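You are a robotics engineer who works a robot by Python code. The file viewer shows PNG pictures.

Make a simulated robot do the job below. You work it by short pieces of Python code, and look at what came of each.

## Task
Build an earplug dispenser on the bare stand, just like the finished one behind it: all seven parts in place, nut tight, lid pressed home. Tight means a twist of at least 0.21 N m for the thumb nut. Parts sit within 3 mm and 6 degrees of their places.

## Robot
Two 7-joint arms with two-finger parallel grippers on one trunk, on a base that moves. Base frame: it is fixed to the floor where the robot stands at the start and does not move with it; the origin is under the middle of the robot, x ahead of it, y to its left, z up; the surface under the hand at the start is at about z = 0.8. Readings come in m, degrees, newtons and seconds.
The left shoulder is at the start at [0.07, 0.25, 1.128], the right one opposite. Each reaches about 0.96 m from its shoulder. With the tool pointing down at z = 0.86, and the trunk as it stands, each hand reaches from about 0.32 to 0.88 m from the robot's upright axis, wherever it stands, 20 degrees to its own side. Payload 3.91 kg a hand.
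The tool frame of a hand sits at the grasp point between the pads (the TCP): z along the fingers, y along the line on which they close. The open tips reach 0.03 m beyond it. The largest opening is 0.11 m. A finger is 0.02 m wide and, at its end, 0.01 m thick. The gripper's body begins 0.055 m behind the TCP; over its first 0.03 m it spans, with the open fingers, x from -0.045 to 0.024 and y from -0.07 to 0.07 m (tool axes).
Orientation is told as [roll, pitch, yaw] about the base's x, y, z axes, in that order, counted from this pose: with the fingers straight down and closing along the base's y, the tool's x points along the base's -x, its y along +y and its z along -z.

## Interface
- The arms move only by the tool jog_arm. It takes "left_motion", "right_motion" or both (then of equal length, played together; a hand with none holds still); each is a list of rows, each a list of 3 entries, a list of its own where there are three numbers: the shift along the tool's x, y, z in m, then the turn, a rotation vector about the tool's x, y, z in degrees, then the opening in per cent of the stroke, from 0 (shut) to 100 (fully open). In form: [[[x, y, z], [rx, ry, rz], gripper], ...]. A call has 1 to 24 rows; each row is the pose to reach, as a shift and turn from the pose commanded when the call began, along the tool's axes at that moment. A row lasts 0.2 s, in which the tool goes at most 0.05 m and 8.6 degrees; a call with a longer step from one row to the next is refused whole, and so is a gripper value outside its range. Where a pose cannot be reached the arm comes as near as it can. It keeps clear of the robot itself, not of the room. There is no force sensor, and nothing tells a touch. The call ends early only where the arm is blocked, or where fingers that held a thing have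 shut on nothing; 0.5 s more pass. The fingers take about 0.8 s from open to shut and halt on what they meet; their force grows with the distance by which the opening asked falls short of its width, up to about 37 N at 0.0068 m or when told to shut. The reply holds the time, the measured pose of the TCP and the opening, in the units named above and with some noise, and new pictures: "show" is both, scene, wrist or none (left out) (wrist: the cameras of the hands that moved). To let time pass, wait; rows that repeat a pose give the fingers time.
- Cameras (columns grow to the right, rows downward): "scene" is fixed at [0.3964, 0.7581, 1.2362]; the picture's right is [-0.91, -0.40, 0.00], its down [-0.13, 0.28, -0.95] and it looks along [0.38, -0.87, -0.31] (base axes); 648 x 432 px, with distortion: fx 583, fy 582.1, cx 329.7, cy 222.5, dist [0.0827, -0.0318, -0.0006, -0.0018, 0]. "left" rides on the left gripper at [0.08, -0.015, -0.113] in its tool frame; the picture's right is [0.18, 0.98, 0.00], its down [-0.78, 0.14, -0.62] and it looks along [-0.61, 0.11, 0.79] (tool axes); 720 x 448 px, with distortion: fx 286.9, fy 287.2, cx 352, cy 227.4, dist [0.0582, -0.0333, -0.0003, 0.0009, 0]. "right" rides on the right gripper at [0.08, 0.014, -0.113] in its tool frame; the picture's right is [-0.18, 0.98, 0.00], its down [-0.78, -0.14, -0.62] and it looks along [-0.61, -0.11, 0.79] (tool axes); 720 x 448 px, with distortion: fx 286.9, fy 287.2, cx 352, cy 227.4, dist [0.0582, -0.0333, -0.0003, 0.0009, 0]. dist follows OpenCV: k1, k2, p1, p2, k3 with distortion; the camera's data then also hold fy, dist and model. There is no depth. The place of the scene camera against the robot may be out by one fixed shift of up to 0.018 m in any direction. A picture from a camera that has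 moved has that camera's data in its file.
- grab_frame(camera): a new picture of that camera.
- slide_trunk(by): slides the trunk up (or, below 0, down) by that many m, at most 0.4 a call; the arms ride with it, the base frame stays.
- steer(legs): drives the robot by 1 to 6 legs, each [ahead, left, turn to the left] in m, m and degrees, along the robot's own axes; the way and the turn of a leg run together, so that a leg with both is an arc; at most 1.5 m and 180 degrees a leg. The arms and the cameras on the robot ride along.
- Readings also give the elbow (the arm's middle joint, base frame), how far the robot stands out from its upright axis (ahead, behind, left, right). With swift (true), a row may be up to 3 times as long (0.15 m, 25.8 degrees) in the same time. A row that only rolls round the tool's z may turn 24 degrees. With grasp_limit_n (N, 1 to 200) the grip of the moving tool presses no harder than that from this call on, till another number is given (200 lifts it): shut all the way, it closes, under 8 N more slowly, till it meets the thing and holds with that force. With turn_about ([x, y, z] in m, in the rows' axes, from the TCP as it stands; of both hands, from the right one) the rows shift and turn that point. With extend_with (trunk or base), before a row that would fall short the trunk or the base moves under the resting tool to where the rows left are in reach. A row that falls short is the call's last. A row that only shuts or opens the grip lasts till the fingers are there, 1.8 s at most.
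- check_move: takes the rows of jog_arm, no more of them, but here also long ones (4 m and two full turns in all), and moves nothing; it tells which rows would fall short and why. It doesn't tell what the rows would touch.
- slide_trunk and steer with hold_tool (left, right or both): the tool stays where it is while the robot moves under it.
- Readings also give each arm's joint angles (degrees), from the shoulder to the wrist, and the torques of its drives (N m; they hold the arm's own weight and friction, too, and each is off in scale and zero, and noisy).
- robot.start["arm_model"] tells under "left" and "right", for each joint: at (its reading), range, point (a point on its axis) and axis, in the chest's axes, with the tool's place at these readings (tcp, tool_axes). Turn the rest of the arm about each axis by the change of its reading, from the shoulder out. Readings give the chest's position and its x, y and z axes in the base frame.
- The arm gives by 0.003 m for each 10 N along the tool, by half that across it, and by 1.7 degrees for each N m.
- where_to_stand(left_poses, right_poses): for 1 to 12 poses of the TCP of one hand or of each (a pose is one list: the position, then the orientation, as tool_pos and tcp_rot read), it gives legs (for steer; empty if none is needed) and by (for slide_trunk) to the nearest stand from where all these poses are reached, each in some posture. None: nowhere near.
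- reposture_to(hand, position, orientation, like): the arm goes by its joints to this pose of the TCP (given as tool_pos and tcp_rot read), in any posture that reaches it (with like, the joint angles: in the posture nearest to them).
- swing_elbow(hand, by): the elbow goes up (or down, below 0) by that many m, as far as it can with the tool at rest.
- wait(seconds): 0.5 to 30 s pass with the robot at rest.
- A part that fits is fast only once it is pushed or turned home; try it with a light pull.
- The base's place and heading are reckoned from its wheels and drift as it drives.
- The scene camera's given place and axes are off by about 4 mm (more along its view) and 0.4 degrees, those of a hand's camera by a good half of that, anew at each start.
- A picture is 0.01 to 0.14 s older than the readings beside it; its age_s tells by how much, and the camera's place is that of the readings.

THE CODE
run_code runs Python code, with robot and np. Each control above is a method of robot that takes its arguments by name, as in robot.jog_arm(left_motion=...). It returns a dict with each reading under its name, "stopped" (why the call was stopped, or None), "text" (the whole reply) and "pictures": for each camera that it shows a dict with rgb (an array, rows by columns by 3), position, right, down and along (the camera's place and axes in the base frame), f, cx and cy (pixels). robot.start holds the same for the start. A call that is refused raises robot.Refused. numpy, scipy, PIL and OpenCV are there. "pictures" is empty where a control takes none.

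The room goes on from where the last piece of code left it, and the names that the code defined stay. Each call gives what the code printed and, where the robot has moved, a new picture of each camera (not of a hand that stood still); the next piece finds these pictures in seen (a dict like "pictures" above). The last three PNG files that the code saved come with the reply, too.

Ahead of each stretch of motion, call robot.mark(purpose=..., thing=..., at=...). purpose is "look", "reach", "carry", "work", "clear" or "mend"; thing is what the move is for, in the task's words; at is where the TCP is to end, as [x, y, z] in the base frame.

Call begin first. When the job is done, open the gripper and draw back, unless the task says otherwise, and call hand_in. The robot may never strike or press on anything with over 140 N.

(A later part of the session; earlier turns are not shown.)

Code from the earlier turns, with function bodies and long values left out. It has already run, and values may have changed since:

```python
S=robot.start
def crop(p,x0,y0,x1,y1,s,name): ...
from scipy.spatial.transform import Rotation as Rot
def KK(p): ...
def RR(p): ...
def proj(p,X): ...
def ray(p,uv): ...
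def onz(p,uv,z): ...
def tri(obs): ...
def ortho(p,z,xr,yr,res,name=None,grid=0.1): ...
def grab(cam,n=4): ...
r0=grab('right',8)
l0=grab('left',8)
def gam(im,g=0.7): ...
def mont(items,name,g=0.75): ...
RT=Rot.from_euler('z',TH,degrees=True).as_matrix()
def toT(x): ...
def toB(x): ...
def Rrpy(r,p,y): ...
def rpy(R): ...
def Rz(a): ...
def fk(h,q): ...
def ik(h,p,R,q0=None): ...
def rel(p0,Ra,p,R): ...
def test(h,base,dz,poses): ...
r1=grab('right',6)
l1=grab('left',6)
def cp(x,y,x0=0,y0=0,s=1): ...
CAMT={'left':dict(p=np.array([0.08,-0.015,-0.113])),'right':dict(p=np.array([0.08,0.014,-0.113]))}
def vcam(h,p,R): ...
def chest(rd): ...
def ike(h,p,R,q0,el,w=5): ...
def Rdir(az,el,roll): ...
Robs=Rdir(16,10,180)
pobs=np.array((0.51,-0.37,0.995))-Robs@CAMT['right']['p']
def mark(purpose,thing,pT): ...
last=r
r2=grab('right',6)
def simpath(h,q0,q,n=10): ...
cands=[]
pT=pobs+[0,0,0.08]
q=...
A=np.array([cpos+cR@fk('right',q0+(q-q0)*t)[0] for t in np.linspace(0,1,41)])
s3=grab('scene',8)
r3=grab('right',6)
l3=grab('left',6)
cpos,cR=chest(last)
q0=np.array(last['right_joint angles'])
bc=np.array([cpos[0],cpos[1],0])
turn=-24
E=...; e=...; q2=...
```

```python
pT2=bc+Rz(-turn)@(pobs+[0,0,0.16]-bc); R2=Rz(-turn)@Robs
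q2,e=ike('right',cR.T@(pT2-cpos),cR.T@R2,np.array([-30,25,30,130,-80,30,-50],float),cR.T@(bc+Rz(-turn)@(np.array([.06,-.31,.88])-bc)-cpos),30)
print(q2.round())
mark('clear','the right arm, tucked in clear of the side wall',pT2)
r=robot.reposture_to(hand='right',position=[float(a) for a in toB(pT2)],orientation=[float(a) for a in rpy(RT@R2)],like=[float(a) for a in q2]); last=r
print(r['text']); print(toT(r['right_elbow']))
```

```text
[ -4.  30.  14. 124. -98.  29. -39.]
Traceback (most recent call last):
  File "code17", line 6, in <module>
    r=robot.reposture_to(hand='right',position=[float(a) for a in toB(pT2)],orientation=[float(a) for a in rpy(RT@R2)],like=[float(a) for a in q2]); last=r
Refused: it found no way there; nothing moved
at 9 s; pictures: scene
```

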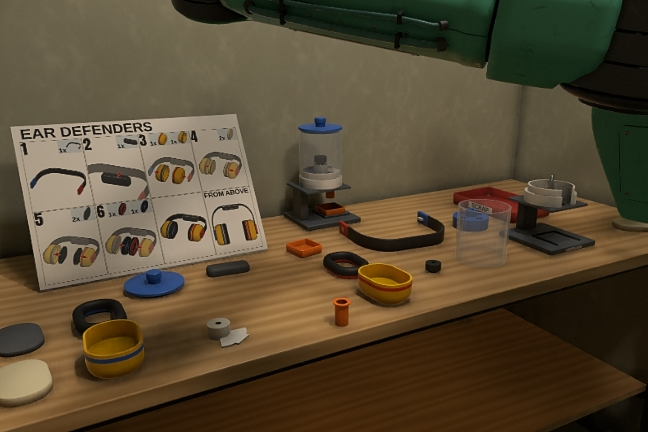

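```python
from scipy.spatial.transform import Slerp
SAMP={'left':[],'right':[]}
def addsamp(rd,h,pic):
    Rt=Rrpy(*rd[h+'_tcp_rot']); SAMP[h].append((RR(pic)@(np.array(rd[h+'_tool_pos'])-pic['position']),RR(pic)@Rt))
def updcamt(h):
    Rm=Rot.from_matrix(np.array([s[1] for s in SAMP[h]])).mean().as_matrix()
    return -Rm.T@np.mean([s[0] for s in SAMP[h]],0),Rm
for h,a,b in (('left',l0,l3),('right',r0,r3)):
    addsamp(S,h,a); addsamp(last,h,b); CAMT[h]['p'],CAMT[h]['R']=updcamt(h); print(h,CAMT[h])
def toolof(pic,h=None):
    h=h or pic['cam']; R=RR(pic).T@CAMT[h]['R']; p=pic['position']-R@CAMT[h]['p']; return toT(p),RT.T@R
def pose(h): return toolof(robot.grab_frame(camera=h)['pictures'][h],h)
GR={'left':100.,'right':100.}
def plan(h,wps,v=0.045,w=8.0,sm=1.5,start=None):
    """wps: list of (pos,R,grip[,speed]); rows along a blended path"""
    p0,Ra=start or pose(h); Ps=[p0];Rs=[Ra];Gs=[GR[h]];ts=[0.]
    for wp in wps:
        p=Ps[-1] if wp[0] is None else np.array(wp[0],float); R=Rs[-1] if wp[1] is None else wp[1]; g=Gs[-1] if wp[2] is None else wp[2]
        vv=wp[3] if len(wp)>3 else v
        ts.append(ts[-1]+max(np.linalg.norm(p-Ps[-1])/vv,np.degrees(Rot.from_matrix(Rs[-1].T@R).magnitude())/w,0.05)); Ps.append(p);Rs.append(R);Gs.append(g)
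    Ps=np.array(Ps); sl=Slerp(ts,Rot.from_matrix(np.array(Rs))); n=int(np.ceil(ts[-1]+sm)); rows=[];ab=[]
    for i in range(1,n+1):
        t=(ts[-1]+sm)*i/n; tt=np.clip(np.linspace(t-sm,t,15),0,ts[-1])
        p=np.array([np.interp(tt,ts,Ps[:,k]).mean() for k in range(3)]); R=sl(tt).mean().as_matrix()
        rows.append(rel(p0,Ra,p,R)+[float(np.clip(np.round(np.interp(tt,ts,Gs).mean(),4),0,100))]); ab.append((p,R))
    return rows,ab
def report(r,hs):
    if r['stopped'] or 'short' in r['text']: print('!!',r['stopped'],r['text'].split('\n')[-1])
    for h in hs:
        pic=robot.grab_frame(camera=h)['pictures'][h]; addsamp(r,h,pic); p,R=toolof(pic,h)
        print(h,'t',r['t'],'p',p,'rpy',rpy(R).round(2),'gap',r[h+'_finger_gap'],'q',r[h+'_joint angles'],'tau',r[h+'_joint torques'],'elbow',toT(r[h+'_elbow']).round(3),'chest z',r['chest position'][2])
def jog(rowsd,**kw):
    global last
    n=max(len(v) for v in rowsd.values())
    r=robot.jog_arm(**{h+'_motion':v+[v[-1]]*(n-len(v)) for h,v in rowsd.items()},**kw); last=r
    for h,v in rowsd.items(): GR[h]=v[-1][2]
    report(r,rowsd); return r
def go(h,wps,v=0.045,w=8.0,sm=1.5,check=True,**kw):
    rows,ab=plan(h,wps,v,w,sm); assert len(rows)<=24,len(rows)
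    if check:
        t=robot.check_move(**{h+'_motion':rows})['text']; assert 'every row' in t,t
    return jog({h:rows},**kw)
wps=[]
for t in (0.1,0.2):
    a,b,_,_=fk('right',q0+(q2-q0)*t); wps.append((cpos+cR@a,cR@b,None))
r=go('right',wps)
try:
    q0=np.array(last['right_joint angles']); cpos,cR=chest(last)
    E=np.array([cpos+cR@fk('right',q0+(q2-q0)*t)[2][3] for t in np.linspace(0,1,41)]); cl=np.hypot(E[:,0]-.518,E[:,2]-.8).min(); print(cl,E[:,1].min()); assert cl>0.13
    r=robot.reposture_to(hand='right',position=[float(a) for a in toB(pT2)],orientation=[float(a) for a in rpy(RT@R2)],like=[float(a) for a in q2]); last=r; report(r,['right'])
except robot.Refused as e: print('refused',e)
```

```text
left {'p': array([ 0.082 , -0.0141, -0.1144]), 'R': array([[ 0.1783,  0.984 ,  0.0001],
       [-0.7753,  0.1405, -0.6158],
       [-0.6059,  0.1097,  0.7879]])}
right {'p': array([ 0.0821,  0.0134, -0.1119]), 'R': array([[-0.1765,  0.9843, -0.0004],
       [-0.7751, -0.1392, -0.6163],
       [-0.6067, -0.1085,  0.7875]])}
right t 11.4 p [0.6244 0.0221 1.2035] rpy [23.51  1.89  0.47] gap 0.1102 q [88.0, 59.1, -60.8, 125.8, -69.2, 89.4, -96.8] tau [16.51, 0.12, 7.78, -3.09, 0.06, -0.2, 0.07] elbow [ 0.566 -0.385  1.23 ] chest z 1.2277
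0.14995471578622332 -0.3868580892705618
refused it found no way there; nothing moved
at 11 s; pictures: scene, right
```

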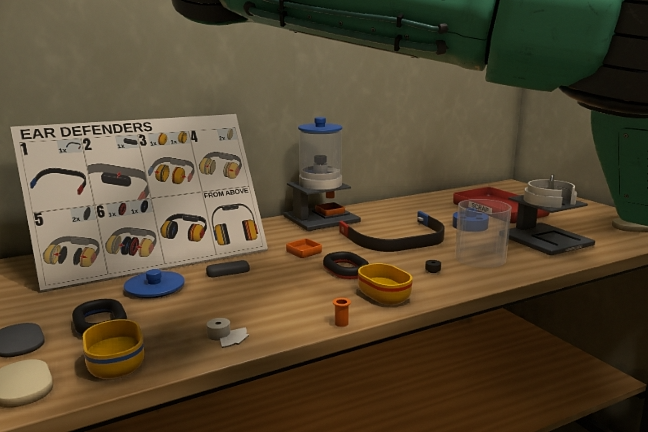

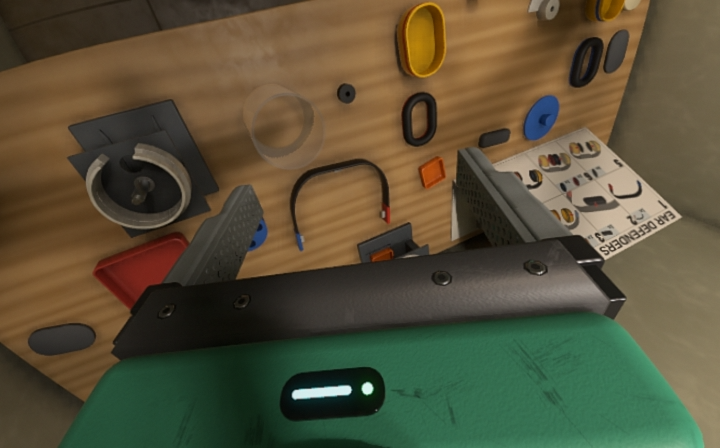

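```python
r4=grab('right',4)
def track(h,q,ab,verbose=True):
    q=np.array(q,float); out=[]
    for p,R in ab:
        pp=cR.T@(p-cpos); RRr=cR.T@R
        for it in range(30):
            a,b,ps,ax=fk(h,q); e=np.r_[pp-a,Rot.from_matrix(RRr@b.T).as_rotvec()]
            J=np.r_[np.cross(ax,a-ps).T,ax.T]; q+=np.degrees(J.T@np.linalg.solve(J@J.T+1e-5*np.eye(6),e))*0.3
        out.append((q.copy(),cpos+cR@ps[3],cpos+cR@ps[5]))
        if verbose: print('  ',p,q.round(),out[-1][1].round(3),out[-1][2].round(3))
    return out
def fkT(h,q):
    a,b,_,_=fk(h,q); return cpos+cR@a,cR@b
ab=[fkT('right',q0+(q2-q0)*t) for t in np.linspace(0,1,9)]
o=track('right',q0,ab[1:4])
qq,e=ike('right',cR.T@(ab[3][0]-cpos),cR.T@ab[3][1],o[-1][0],cR.T@(np.array([.52,-.31,.99])-cpos),30); print(qq.round(),e)
o=track('right',qq,ab[3:])
```

```text
[0.6262 0.0641 1.1981] [ 83.  58. -60. 126. -70.  77. -91.] [ 0.567 -0.382  1.212] [ 0.636 -0.046  1.353]
   [0.635  0.0948 1.1979] [ 78.  58. -59. 125. -71.  64. -86.] [ 0.565 -0.382  1.192] [ 0.646 -0.046  1.325]
   [0.6499 0.1116 1.2002] [ 72.  59. -58. 125. -70.  50. -80.] [ 0.554 -0.39   1.171] [ 0.656 -0.054  1.292]
[ 46.  37. -20. 125. -86.  79. -73.] 0.06960135140775142
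   [0.6499 0.1116 1.2002] [ 46.  37. -20. 125. -86.  79. -73.] [ 0.565 -0.286  1.018] [ 0.656 -0.054  1.292]
   [0.6726 0.111  1.2005] [ 38.  35. -15. 125. -88.  69. -67.] [ 0.535 -0.284  0.98 ] [ 0.664 -0.071  1.255]
   [0.7018 0.0908 1.193 ] [ 29.  33.  -8. 124. -91.  59. -60.] [ 0.495 -0.283  0.943] [ 0.668 -0.095  1.211]
   [0.7326 0.0497 1.1731] [ 18.  31.  -1. 124. -94.  50. -54.] [ 0.443 -0.282  0.909] [ 0.664 -0.127  1.163]
   [ 0.7569 -0.0118  1.1389] [  8.  28.   8. 124. -97.  42. -47.] [ 0.382 -0.278  0.881] [ 0.65  -0.166  1.111]
   [ 0.7654 -0.0912  1.0932] [  -2.   23.   17.  124. -100.   36.  -41.] [ 0.314 -0.266  0.862] [ 0.622 -0.212  1.06 ]
at 11 s; pictures: none, as the robot has not moved
```

```python
r=go('right',[(p,R,None) for p,R in ab[1:4]]); r5=grab('right',4)
r=robot.swing_elbow(hand='right',by=float(1.05-r['right_elbow'][2])); last=r; report(r,['right'])
cpos,cR=chest(last)
o=track('right',r['right_joint angles'],ab[3:]); E=np.array([x[1] for x in o]); cl=np.hypot(E[:,0]-.518,E[:,2]-.8).min(); print(cl)
if cl>0.135 and E[:,1].min()>-0.37:
    r=go('right',[(p,R,None) for p,R in ab[4:]]); r6=grab('right',6)
```

```text
right t 13.5 p [0.6505 0.1118 1.1981] rpy [ 57.54  25.53 -12.67] gap 0.1102 q [72.6, 59.3, -57.8, 125.5, -69.7, 50.2, -79.9] tau [17.06, 3.4, 8.85, -1.26, 0.17, -0.65, 0.09] elbow [ 0.554 -0.388  1.172] chest z 1.226
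right t 14.7 p [0.6487 0.1115 1.1983] rpy [ 57.65  25.62 -12.57] gap 0.1102 q [50.7, 45.2, -29.0, 125.7, -81.8, 69.8, -74.2] tau [16.99, 5.77, 7.15, 0.81, 0.12, -0.64, 0.01] elbow [ 0.563 -0.326  1.058] chest z 1.2264
   [0.6499 0.1116 1.2002] [ 51.  45. -29. 125. -82.  70. -74.] [ 0.564 -0.328  1.059] [ 0.656 -0.055  1.292]
   [0.6726 0.111  1.2005] [ 42.  45. -24. 125. -83.  58. -68.] [ 0.537 -0.334  1.027] [ 0.664 -0.071  1.255]
   [0.7018 0.0908 1.193 ] [ 32.  45. -18. 124. -84.  46. -61.] [ 0.5   -0.346  0.996] [ 0.668 -0.095  1.211]
   [0.7326 0.0497 1.1731] [ 20.  46. -11. 124. -86.  34. -54.] [ 0.45 -0.36  0.97] [ 0.664 -0.127  1.163]
   [ 0.7569 -0.0118  1.1389] [  7.  45.  -2. 124. -89.  23. -45.] [ 0.389 -0.375  0.95 ] [ 0.65  -0.166  1.111]
   [ 0.7654 -0.0912  1.0932] [ -7.  43.   8. 124. -96.  15. -34.] [ 0.317 -0.379  0.934] [ 0.622 -0.212  1.06 ]
0.1828455851227434
at 15 s; pictures: scene, right
```

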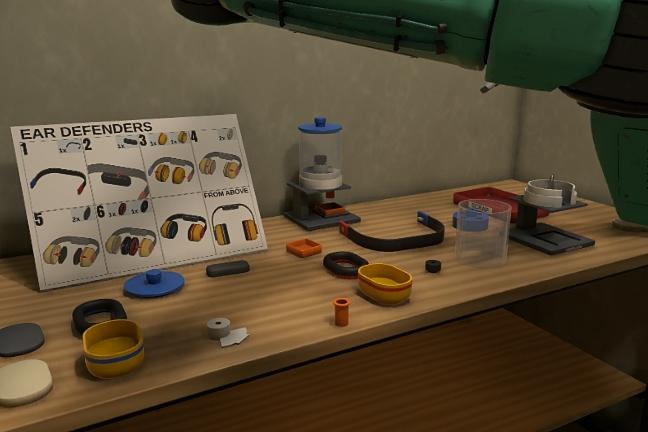

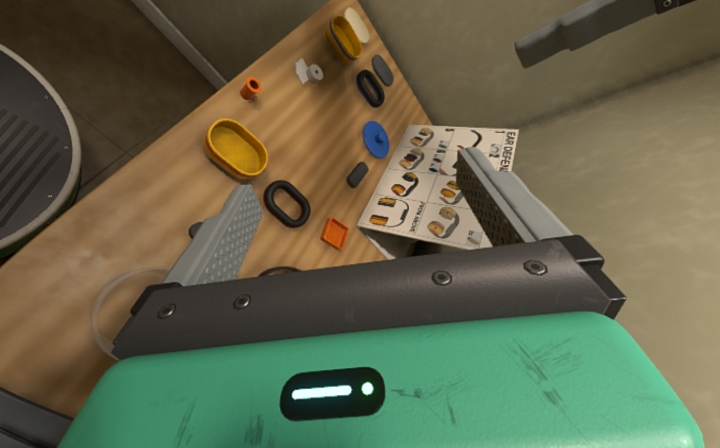

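```python
r=go('right',[(p,R,None) for p,R in ab[4:]]); r6=grab('right',8)
el=toT(r['right_elbow']); print(bc+Rz(turn)@(el-bc))
cpos,cR=chest(last); cR=Rz(turn)@cR
o=track('right',r['right_joint angles'],[(pobs+[0,0,z],Robs) for z in (0.16,.12,.08,.04,0)])
uv=proj(r6,toB([1.06,0.2,0.92])).round().astype(int); print(uv)
mont([(r6,(uv[0]-60,uv[1]-75,uv[0]+60,uv[1]+75),7)],'a.png')
```

```text
right t 18.0 p [ 0.7626 -0.0931  1.092 ] rpy [179.72  79.57  39.69] gap 0.1102 q [-7.7, 41.3, 8.4, 124.3, -96.6, 15.3, -34.7] tau [7.65, 11.83, 5.6, 5.44, 0.11, -0.74, -0.1] elbow [ 0.312 -0.378  0.93 ] chest z 1.2287
[ 0.0966 -0.3997  0.9299]
   [ 0.6265 -0.322   1.0958] [ -7.  41.   8. 124. -98.  16. -33.] [ 0.101 -0.399  0.93 ] [ 0.447 -0.374  1.063]
   [ 0.6265 -0.322   1.0558] [ -9.  37.   8. 121. -83.  16. -53.] [ 0.093 -0.375  0.913] [ 0.447 -0.374  1.023]
   [ 0.6265 -0.322   1.0158] [-10.  29.   9. 117. -76.  22. -66.] [ 0.092 -0.329  0.884] [ 0.447 -0.374  0.983]
   [ 0.6265 -0.322   0.9758] [-10.  23.  11. 112. -72.  28. -77.] [ 0.094 -0.29   0.865] [ 0.447 -0.374  0.943]
   [ 0.6265 -0.322   0.9358] [-10.  18.  13. 108. -68.  33. -86.] [ 0.098 -0.257  0.853] [ 0.447 -0.374  0.903]
[357 207]
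at 18 s; pictures: scene, right, a.png
```

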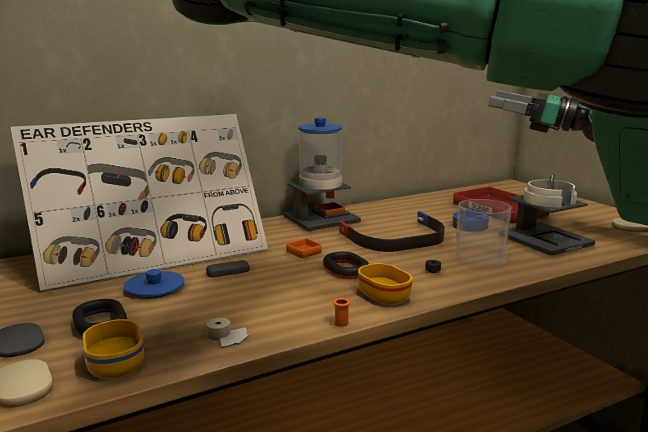

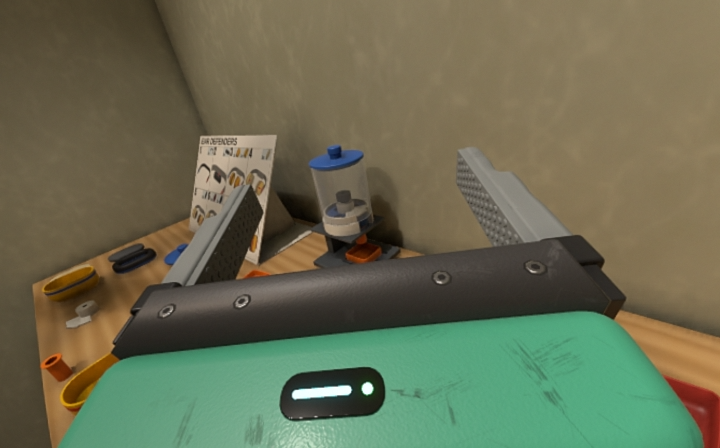

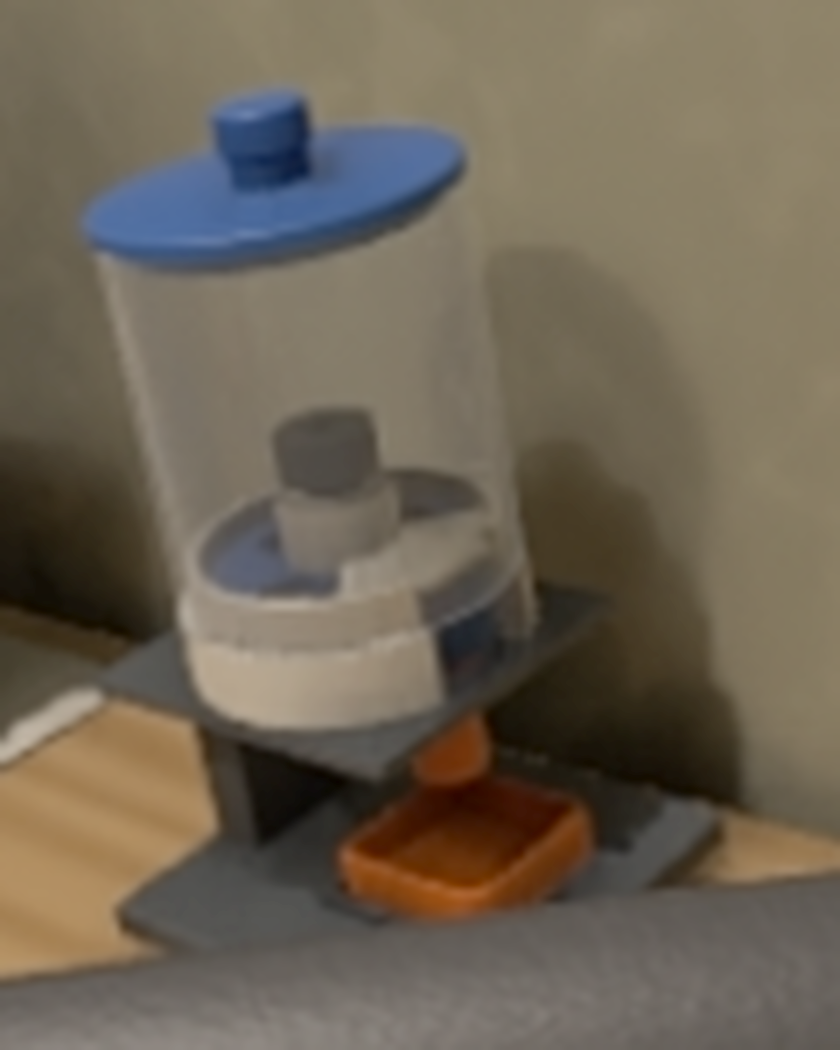

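```python
mark('reach','the dispenser parts and the bare stand',pobs+[0,0,0.16])
r=robot.steer(legs=[[0,0,turn]]); last=r; print(r['text'].split('\n')[-5:]); report(r,['left','right'])
cpos,cR=chest(last)
s7=grab('scene',4); r7=grab('right',8); l7=grab('left',8)
```

```text
['trunk travel left (down, up): [-0.664, 0.276]', 'robot x, y, heading: [0.1886, 0.0038, -48.3]', 'stands out: [0.617, 0.29, 0.506, 0.598]', 'chest position: [0.1913, -0.0003, 1.2288]', 'chest axes: [[0.6637, -0.748, -0.0032], [0.748, 0.6637, 0.0003], [0.0019, -0.0026, 1.0]]']
left t 19.7 p [0.7262 0.1281 1.2678] rpy [  0.12   0.1  -10.87] gap 0.1101 q [99.8, 28.6, -68.4, 93.5, -78.9, 115.4, -110.9] tau [25.71, -0.03, 8.57, -1.48, 0.04, 0.18, -0.08] elbow [0.641 0.455 1.295] chest z 1.2288
right t 19.7 p [ 0.6262 -0.3225  1.09  ] rpy [179.29  79.77  15.43] gap 0.1102 q [-7.6, 41.2, 8.3, 124.3, -96.6, 15.3, -34.7] tau [6.52, 12.26, 6.36, 5.42, 0.18, -0.78, -0.02] elbow [ 0.098 -0.4    0.932] chest z 1.2288
at 20 s; pictures: scene, right, left
```

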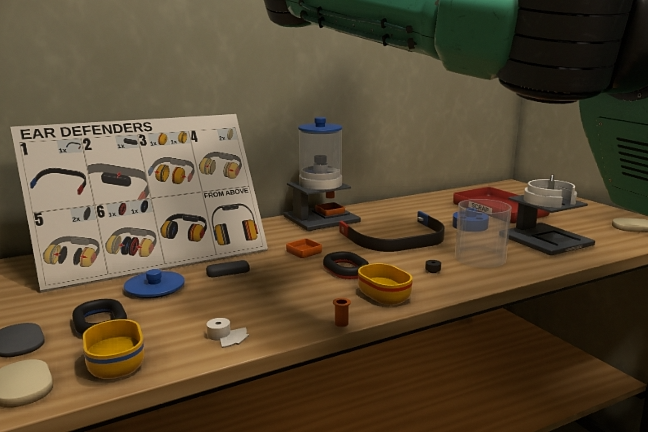

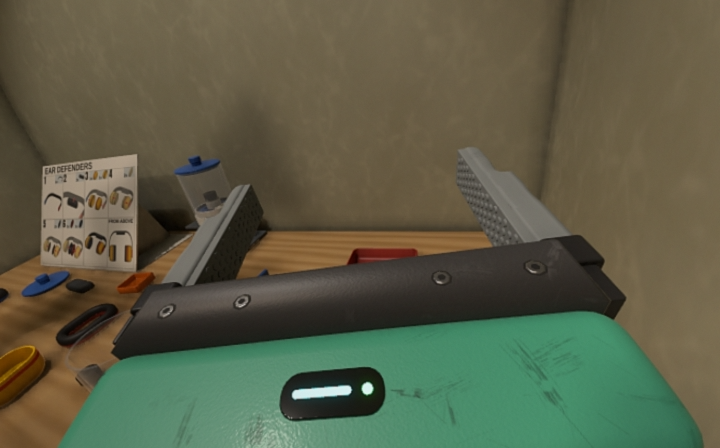

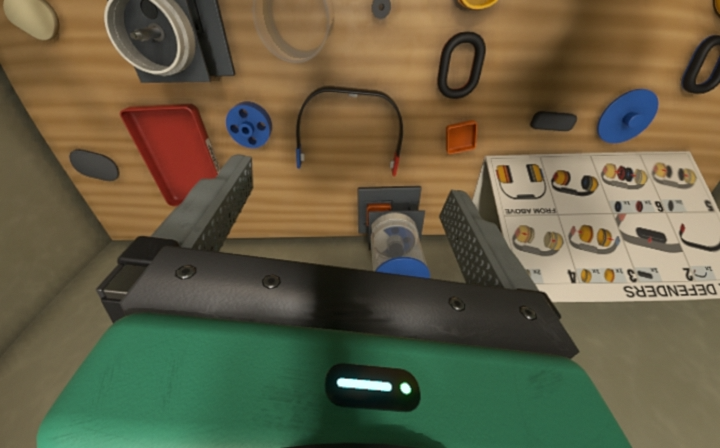

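```python
print('stand tip',toT(onz(l7,(138,36),0.935)),'nut',toT(onz(l7,(381,8),0.815)),'spout',toT(onz(l1,(455,77),0.84)))
cpos,cR=chest(last)
rl,abl=plan('left',[((0.555,0.434,0.95),Rrpy(0,0,0),45)],v=0.048)
rr,abr=plan('right',[(pobs,Robs,30)],v=0.02)
o=track('left',last['left_joint angles'],abl[1::2]+[abl[-1]]); print(len(rl),len(rr))
rr=rr+[rr[-1]]*(len(rl)-len(rr))
t=robot.check_move(left_motion=rl,right_motion=rr)['text']; print(t)
if 'every' in t:
    mark('reach','the spout',(0.555,0.434,0.865))
    r=jog({'left':rl,'right':rr})
    l8=grab('left',8); r8=grab('right',8)
```

```text
stand tip [ 0.6786 -0.1439  0.935 ] nut [0.6554 0.1753 0.815 ] spout [0.5521 0.4278 0.84  ]
   [0.7064 0.1636 1.231 ] [  96.   35.  -69.  102.  -79.  113. -108.] [0.635 0.495 1.272] [0.707 0.163 1.421]
   [0.6735 0.2223 1.1699] [  90.   46.  -69.  115.  -81.  109. -106.] [0.603 0.564 1.236] [0.674 0.222 1.36 ]
   [0.6406 0.2811 1.1089] [  83.   58.  -70.  125.  -85.  104. -107.] [0.551 0.629 1.209] [0.641 0.281 1.299]
   [0.6077 0.3398 1.0479] [  76.   70.  -72.  133.  -91.   96. -110.] [0.481 0.685 1.197] [0.608 0.34  1.238]
   [0.5749 0.3985 0.9868] [  68.   83.  -77.  137.  -99.   86. -116.] [0.402 0.725 1.207] [0.575 0.399 1.177]
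   [0.555 0.434 0.95 ] [  63.   90.  -81.  138. -104.   78. -119.] [0.36  0.739 1.222] [0.555 0.434 1.14 ]
   [0.555 0.434 0.95 ] [  63.   90.  -81.  138. -104.   78. -119.] [0.36  0.739 1.222] [0.555 0.434 1.14 ]
12 10
every row is in reach
left t 23.3 p [0.5545 0.4343 0.9497] rpy [-0.05  0.1  -0.16] gap 0.0511 q [79.3, 90.1, -97.7, 138.2, -103.9, 77.8, -119.6] tau [8.72, 4.48, 7.32, 1.4, -0.03, 0.23, -0.04] elbow [0.358 0.735 1.224] chest z 1.2299
right t 23.3 p [ 0.6262 -0.323   0.9381] rpy [179.61  79.66  15.71] gap 0.0328 q [-10.1, 18.0, 13.2, 108.1, -68.1, 32.8, -85.6] tau [5.98, 8.26, 3.59, 8.0, 0.34, 0.04, -0.01] elbow [ 0.098 -0.258  0.853] chest z 1.2299
at 23 s; pictures: scene, right, left
```

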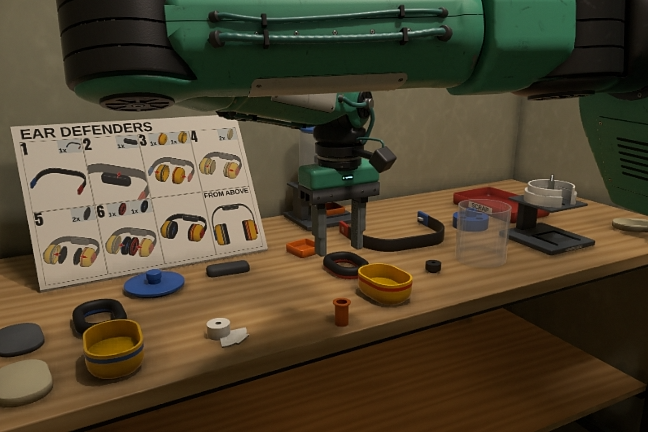

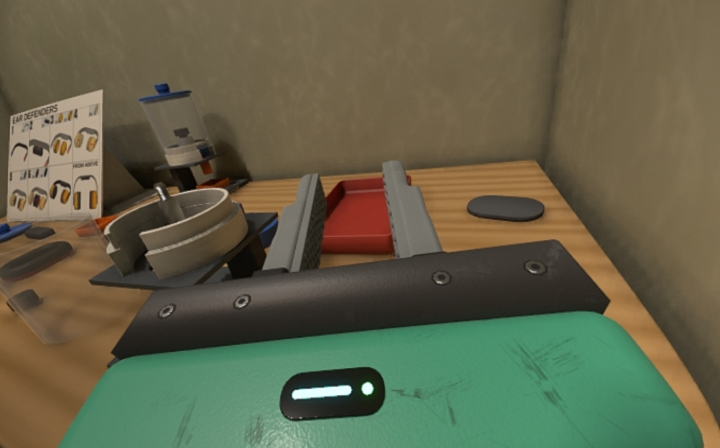

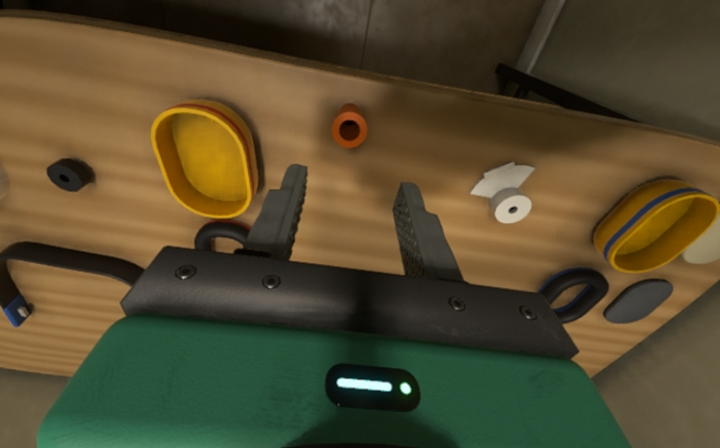

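```python
s8=grab('scene',6)
mont([(l8,(235,95,475,295),5)],'a.png',0.6)
mont([(r8,(85,170,285,300),7)],'b.png',0.6)
mont([(s8,(290,120,405,335),5)],'c.png',0.6)
```

```text
at 23 s; pictures: a.png, b.png, c.png
```

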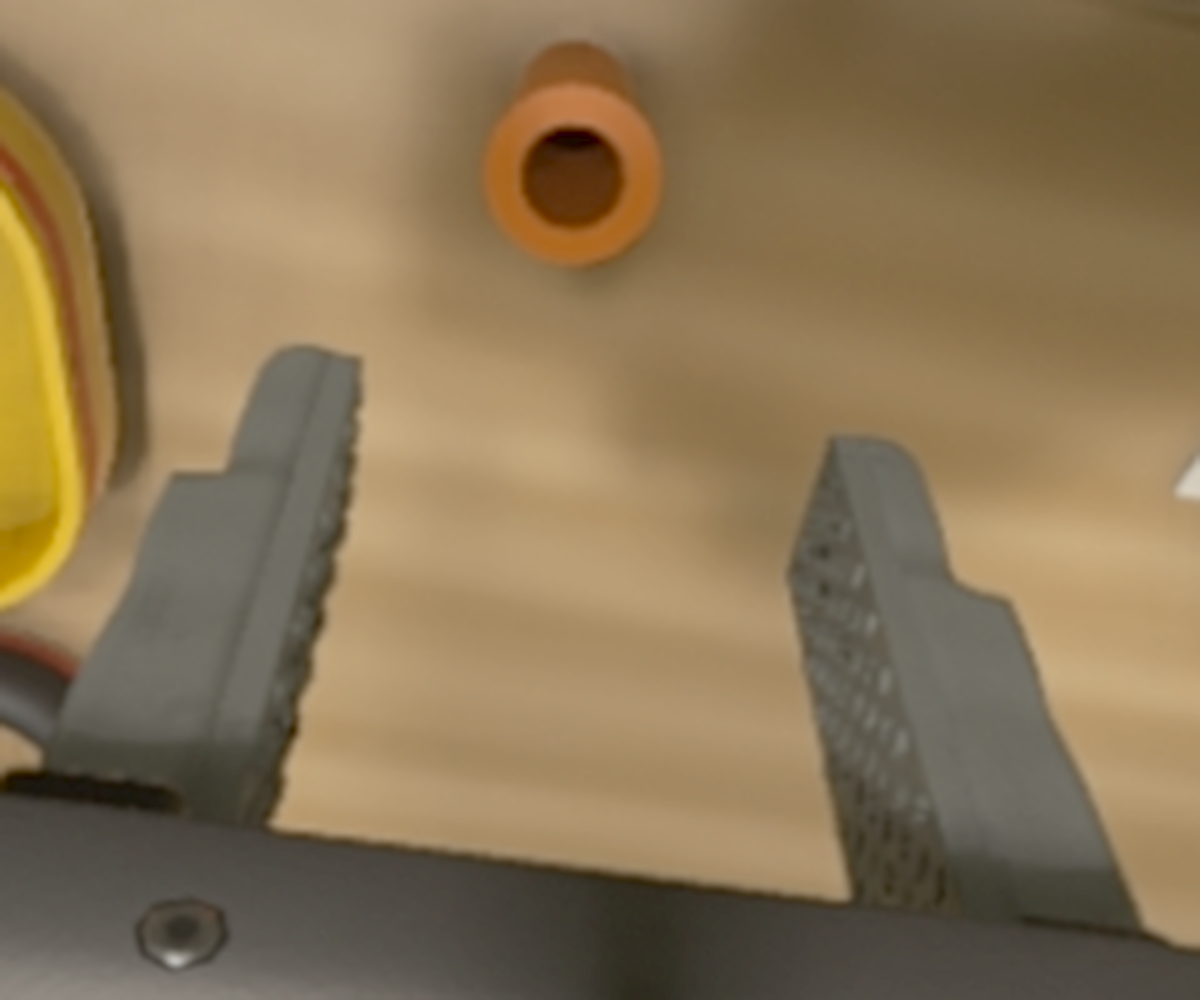

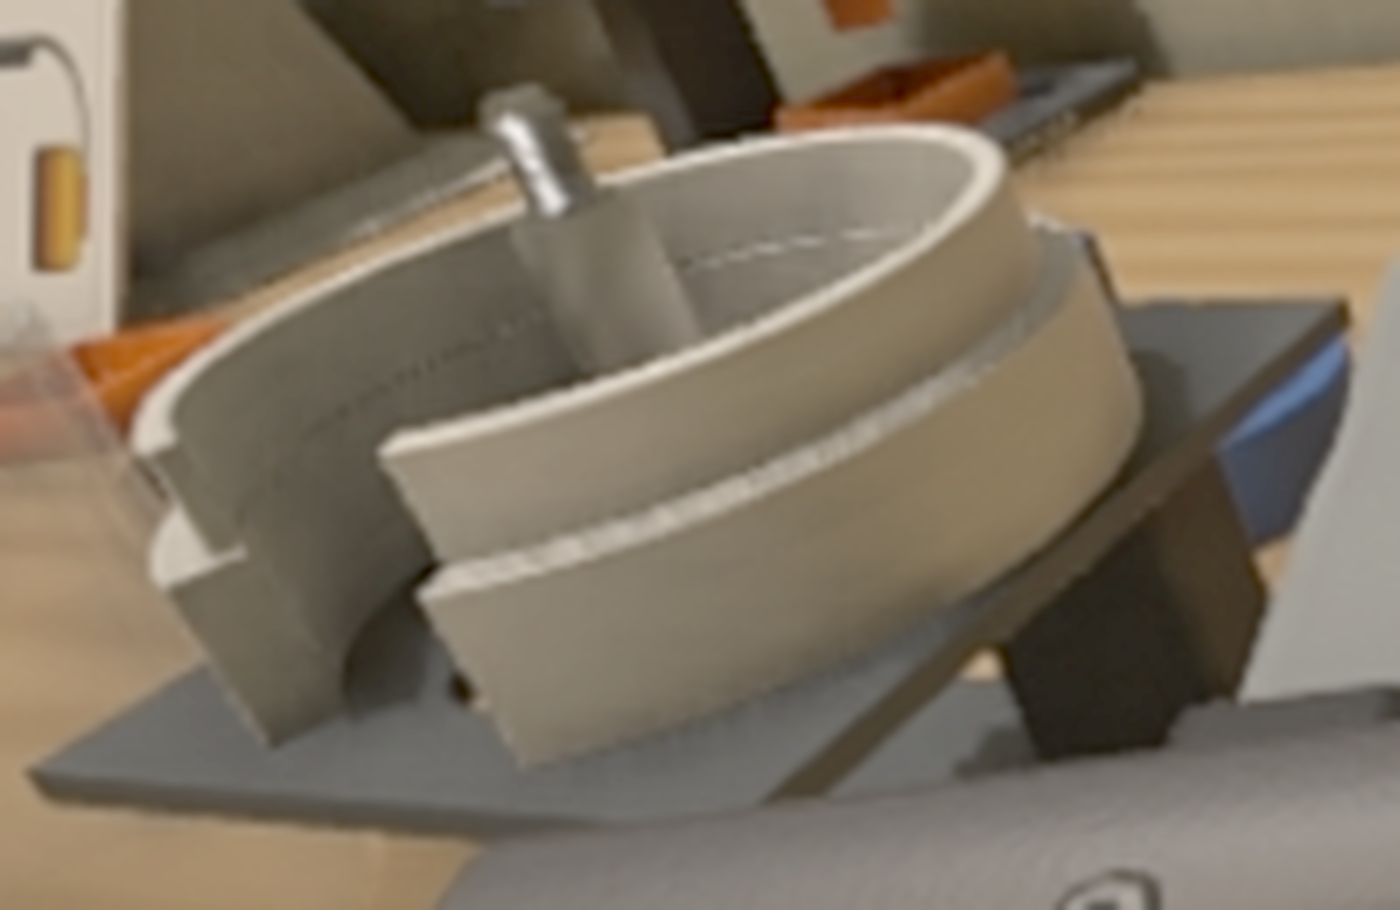

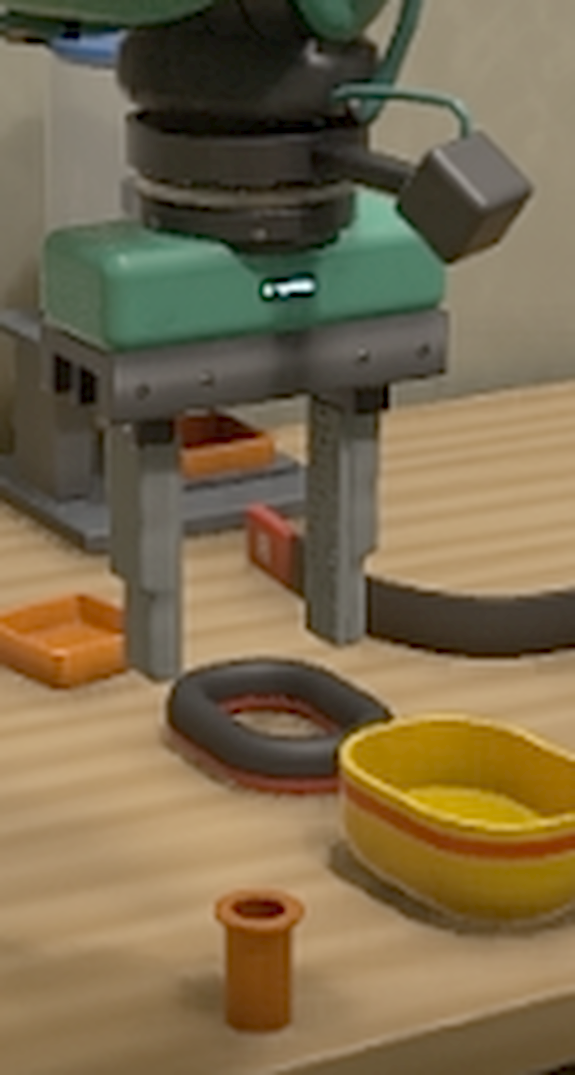

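```python
for h in SAMP:
    print(h,updcamt(h)[0]); print(np.array([-CAMT[h]['R'].T@s[0] for s in SAMP[h]]))
mont([(l7,(95,0,245,95),9)],'a.png',0.6)
mont([(r2,(222,45,352,195),7)],'b.png',0.5)
mont([(l7,(195,145,275,235),8),(l7,(425,180,505,270),8)],'c.png',0.6)
```

```text
left [ 0.0812 -0.0142 -0.1143]
[[ 0.0816 -0.0142 -0.1149]
 [ 0.0823 -0.014  -0.1139]
 [ 0.0794 -0.0147 -0.1141]
 [ 0.082  -0.014  -0.1139]]
right [ 0.0814  0.0144 -0.1136]
[[ 0.0827  0.0143 -0.1125]
 [ 0.0815  0.0125 -0.1112]
 [ 0.0816  0.0139 -0.1136]
 [ 0.08    0.0141 -0.1137]
 [ 0.0829  0.0143 -0.115 ]
 [ 0.0813  0.0155 -0.1159]
 [ 0.0791  0.0143 -0.1133]
 [ 0.0822  0.0144 -0.1139]]
at 23 s; pictures: a.png, b.png, c.png
```

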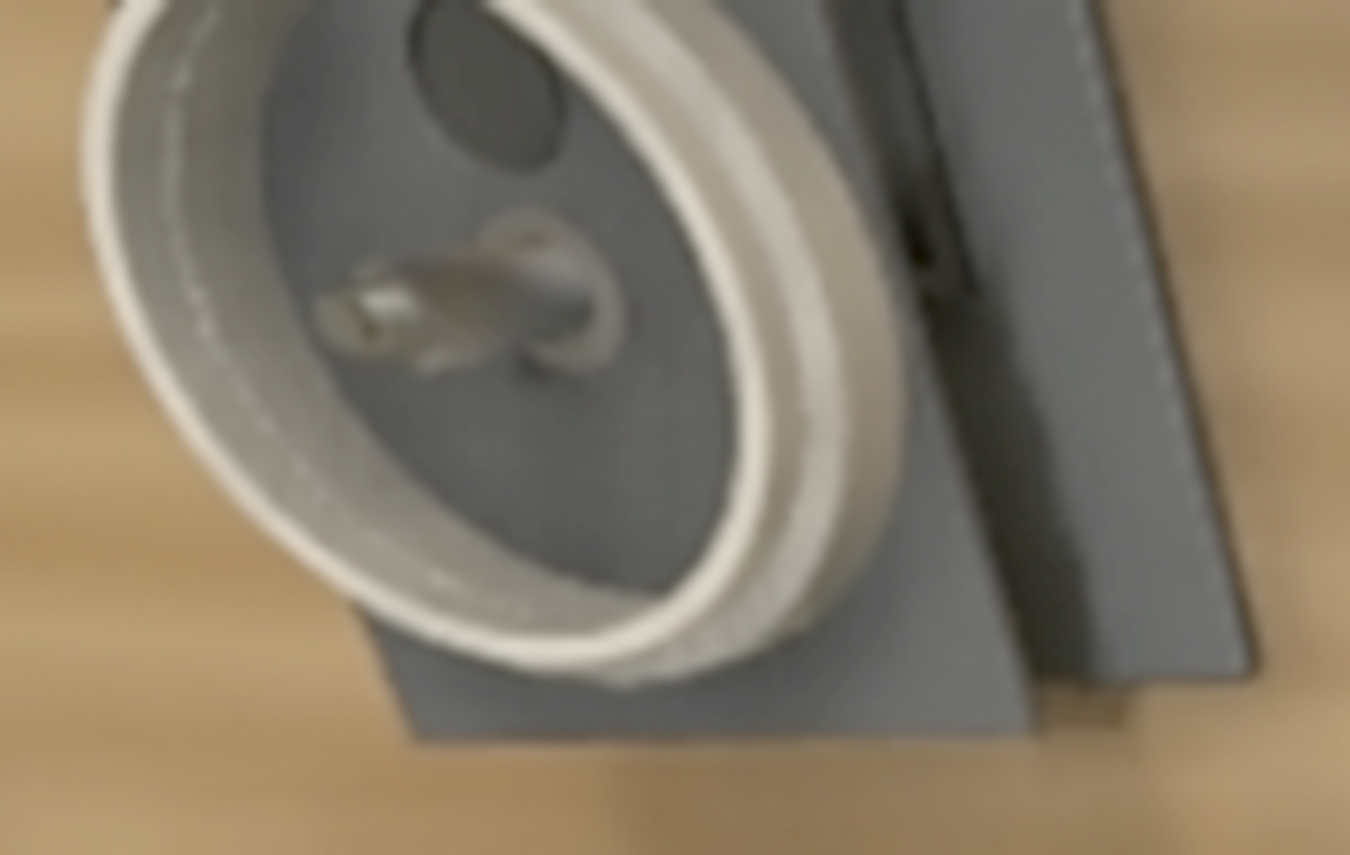

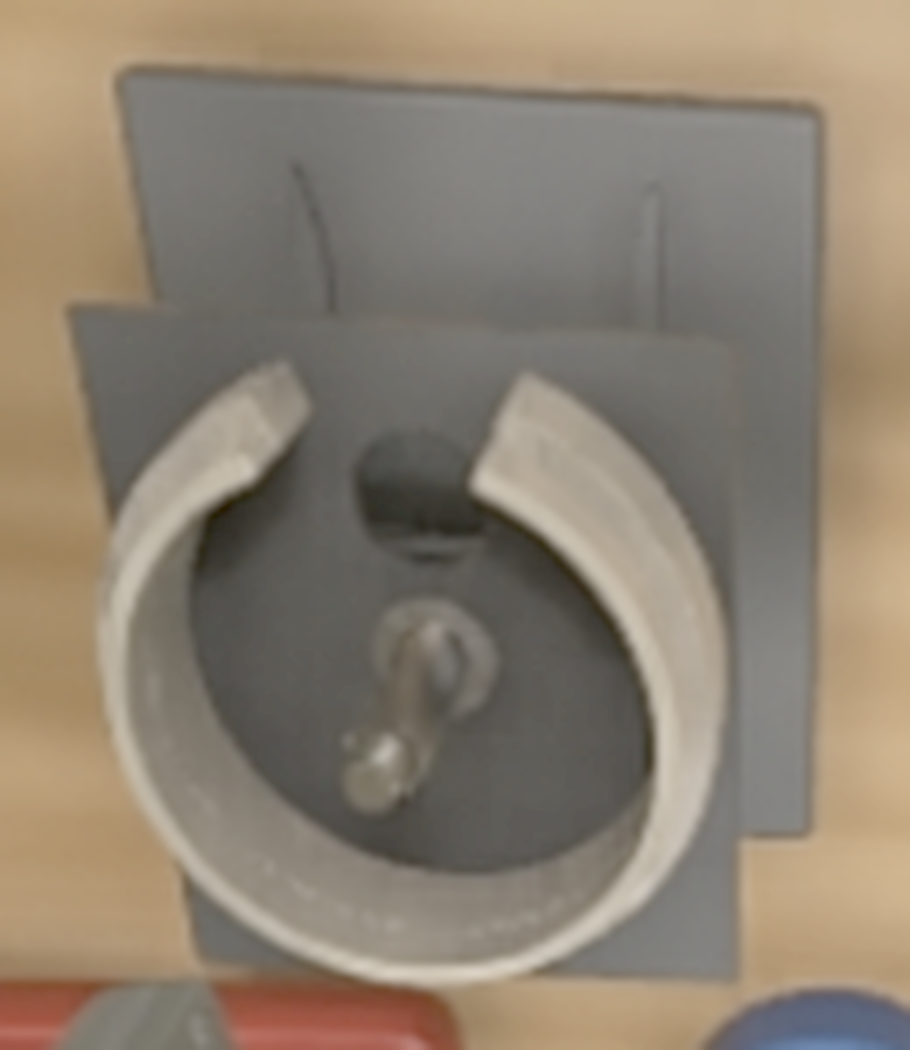

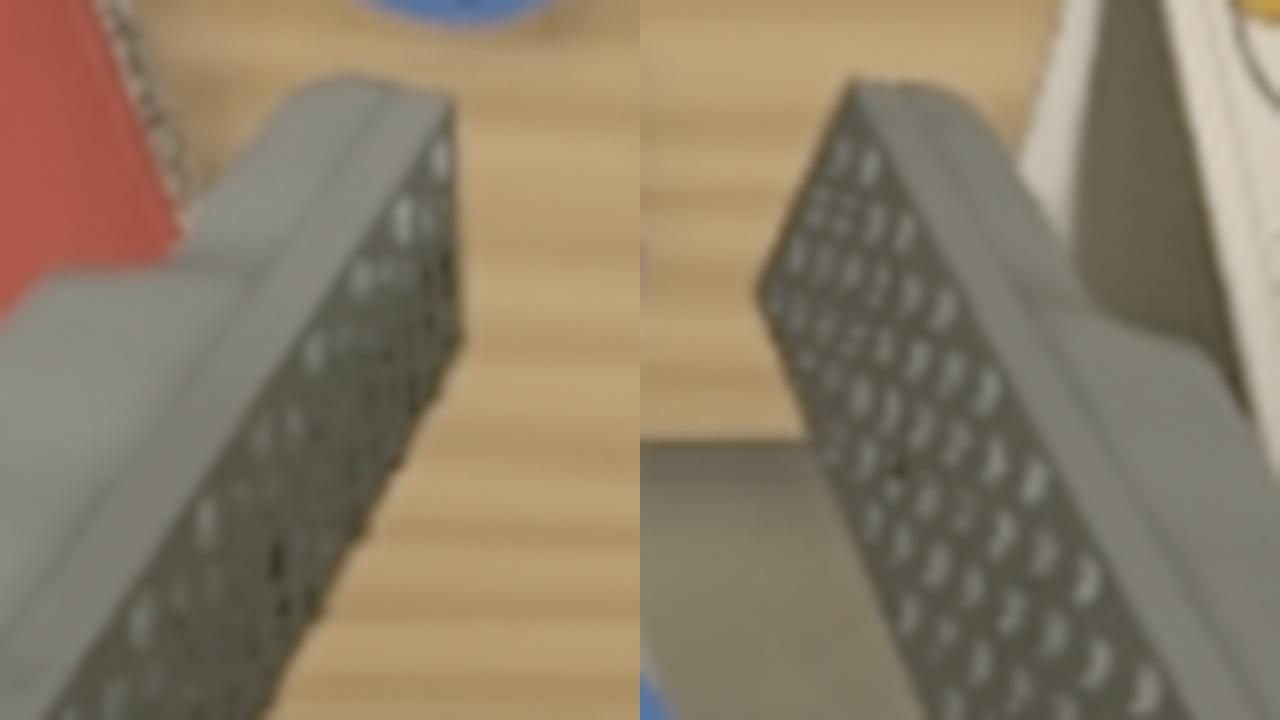

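```python
mont([(r1,(280,100,400,240),7)],'a.png',0.6)
mont([(r4,(55,90,230,245),6)],'b.png',0.5)
mont([(r7,(215,175,285,245),8),(r7,(440,135,510,205),8),(r8,(290,150,410,220),5)],'c.png',0.6)
```

```text
at 23 s; pictures: a.png, b.png, c.png
```

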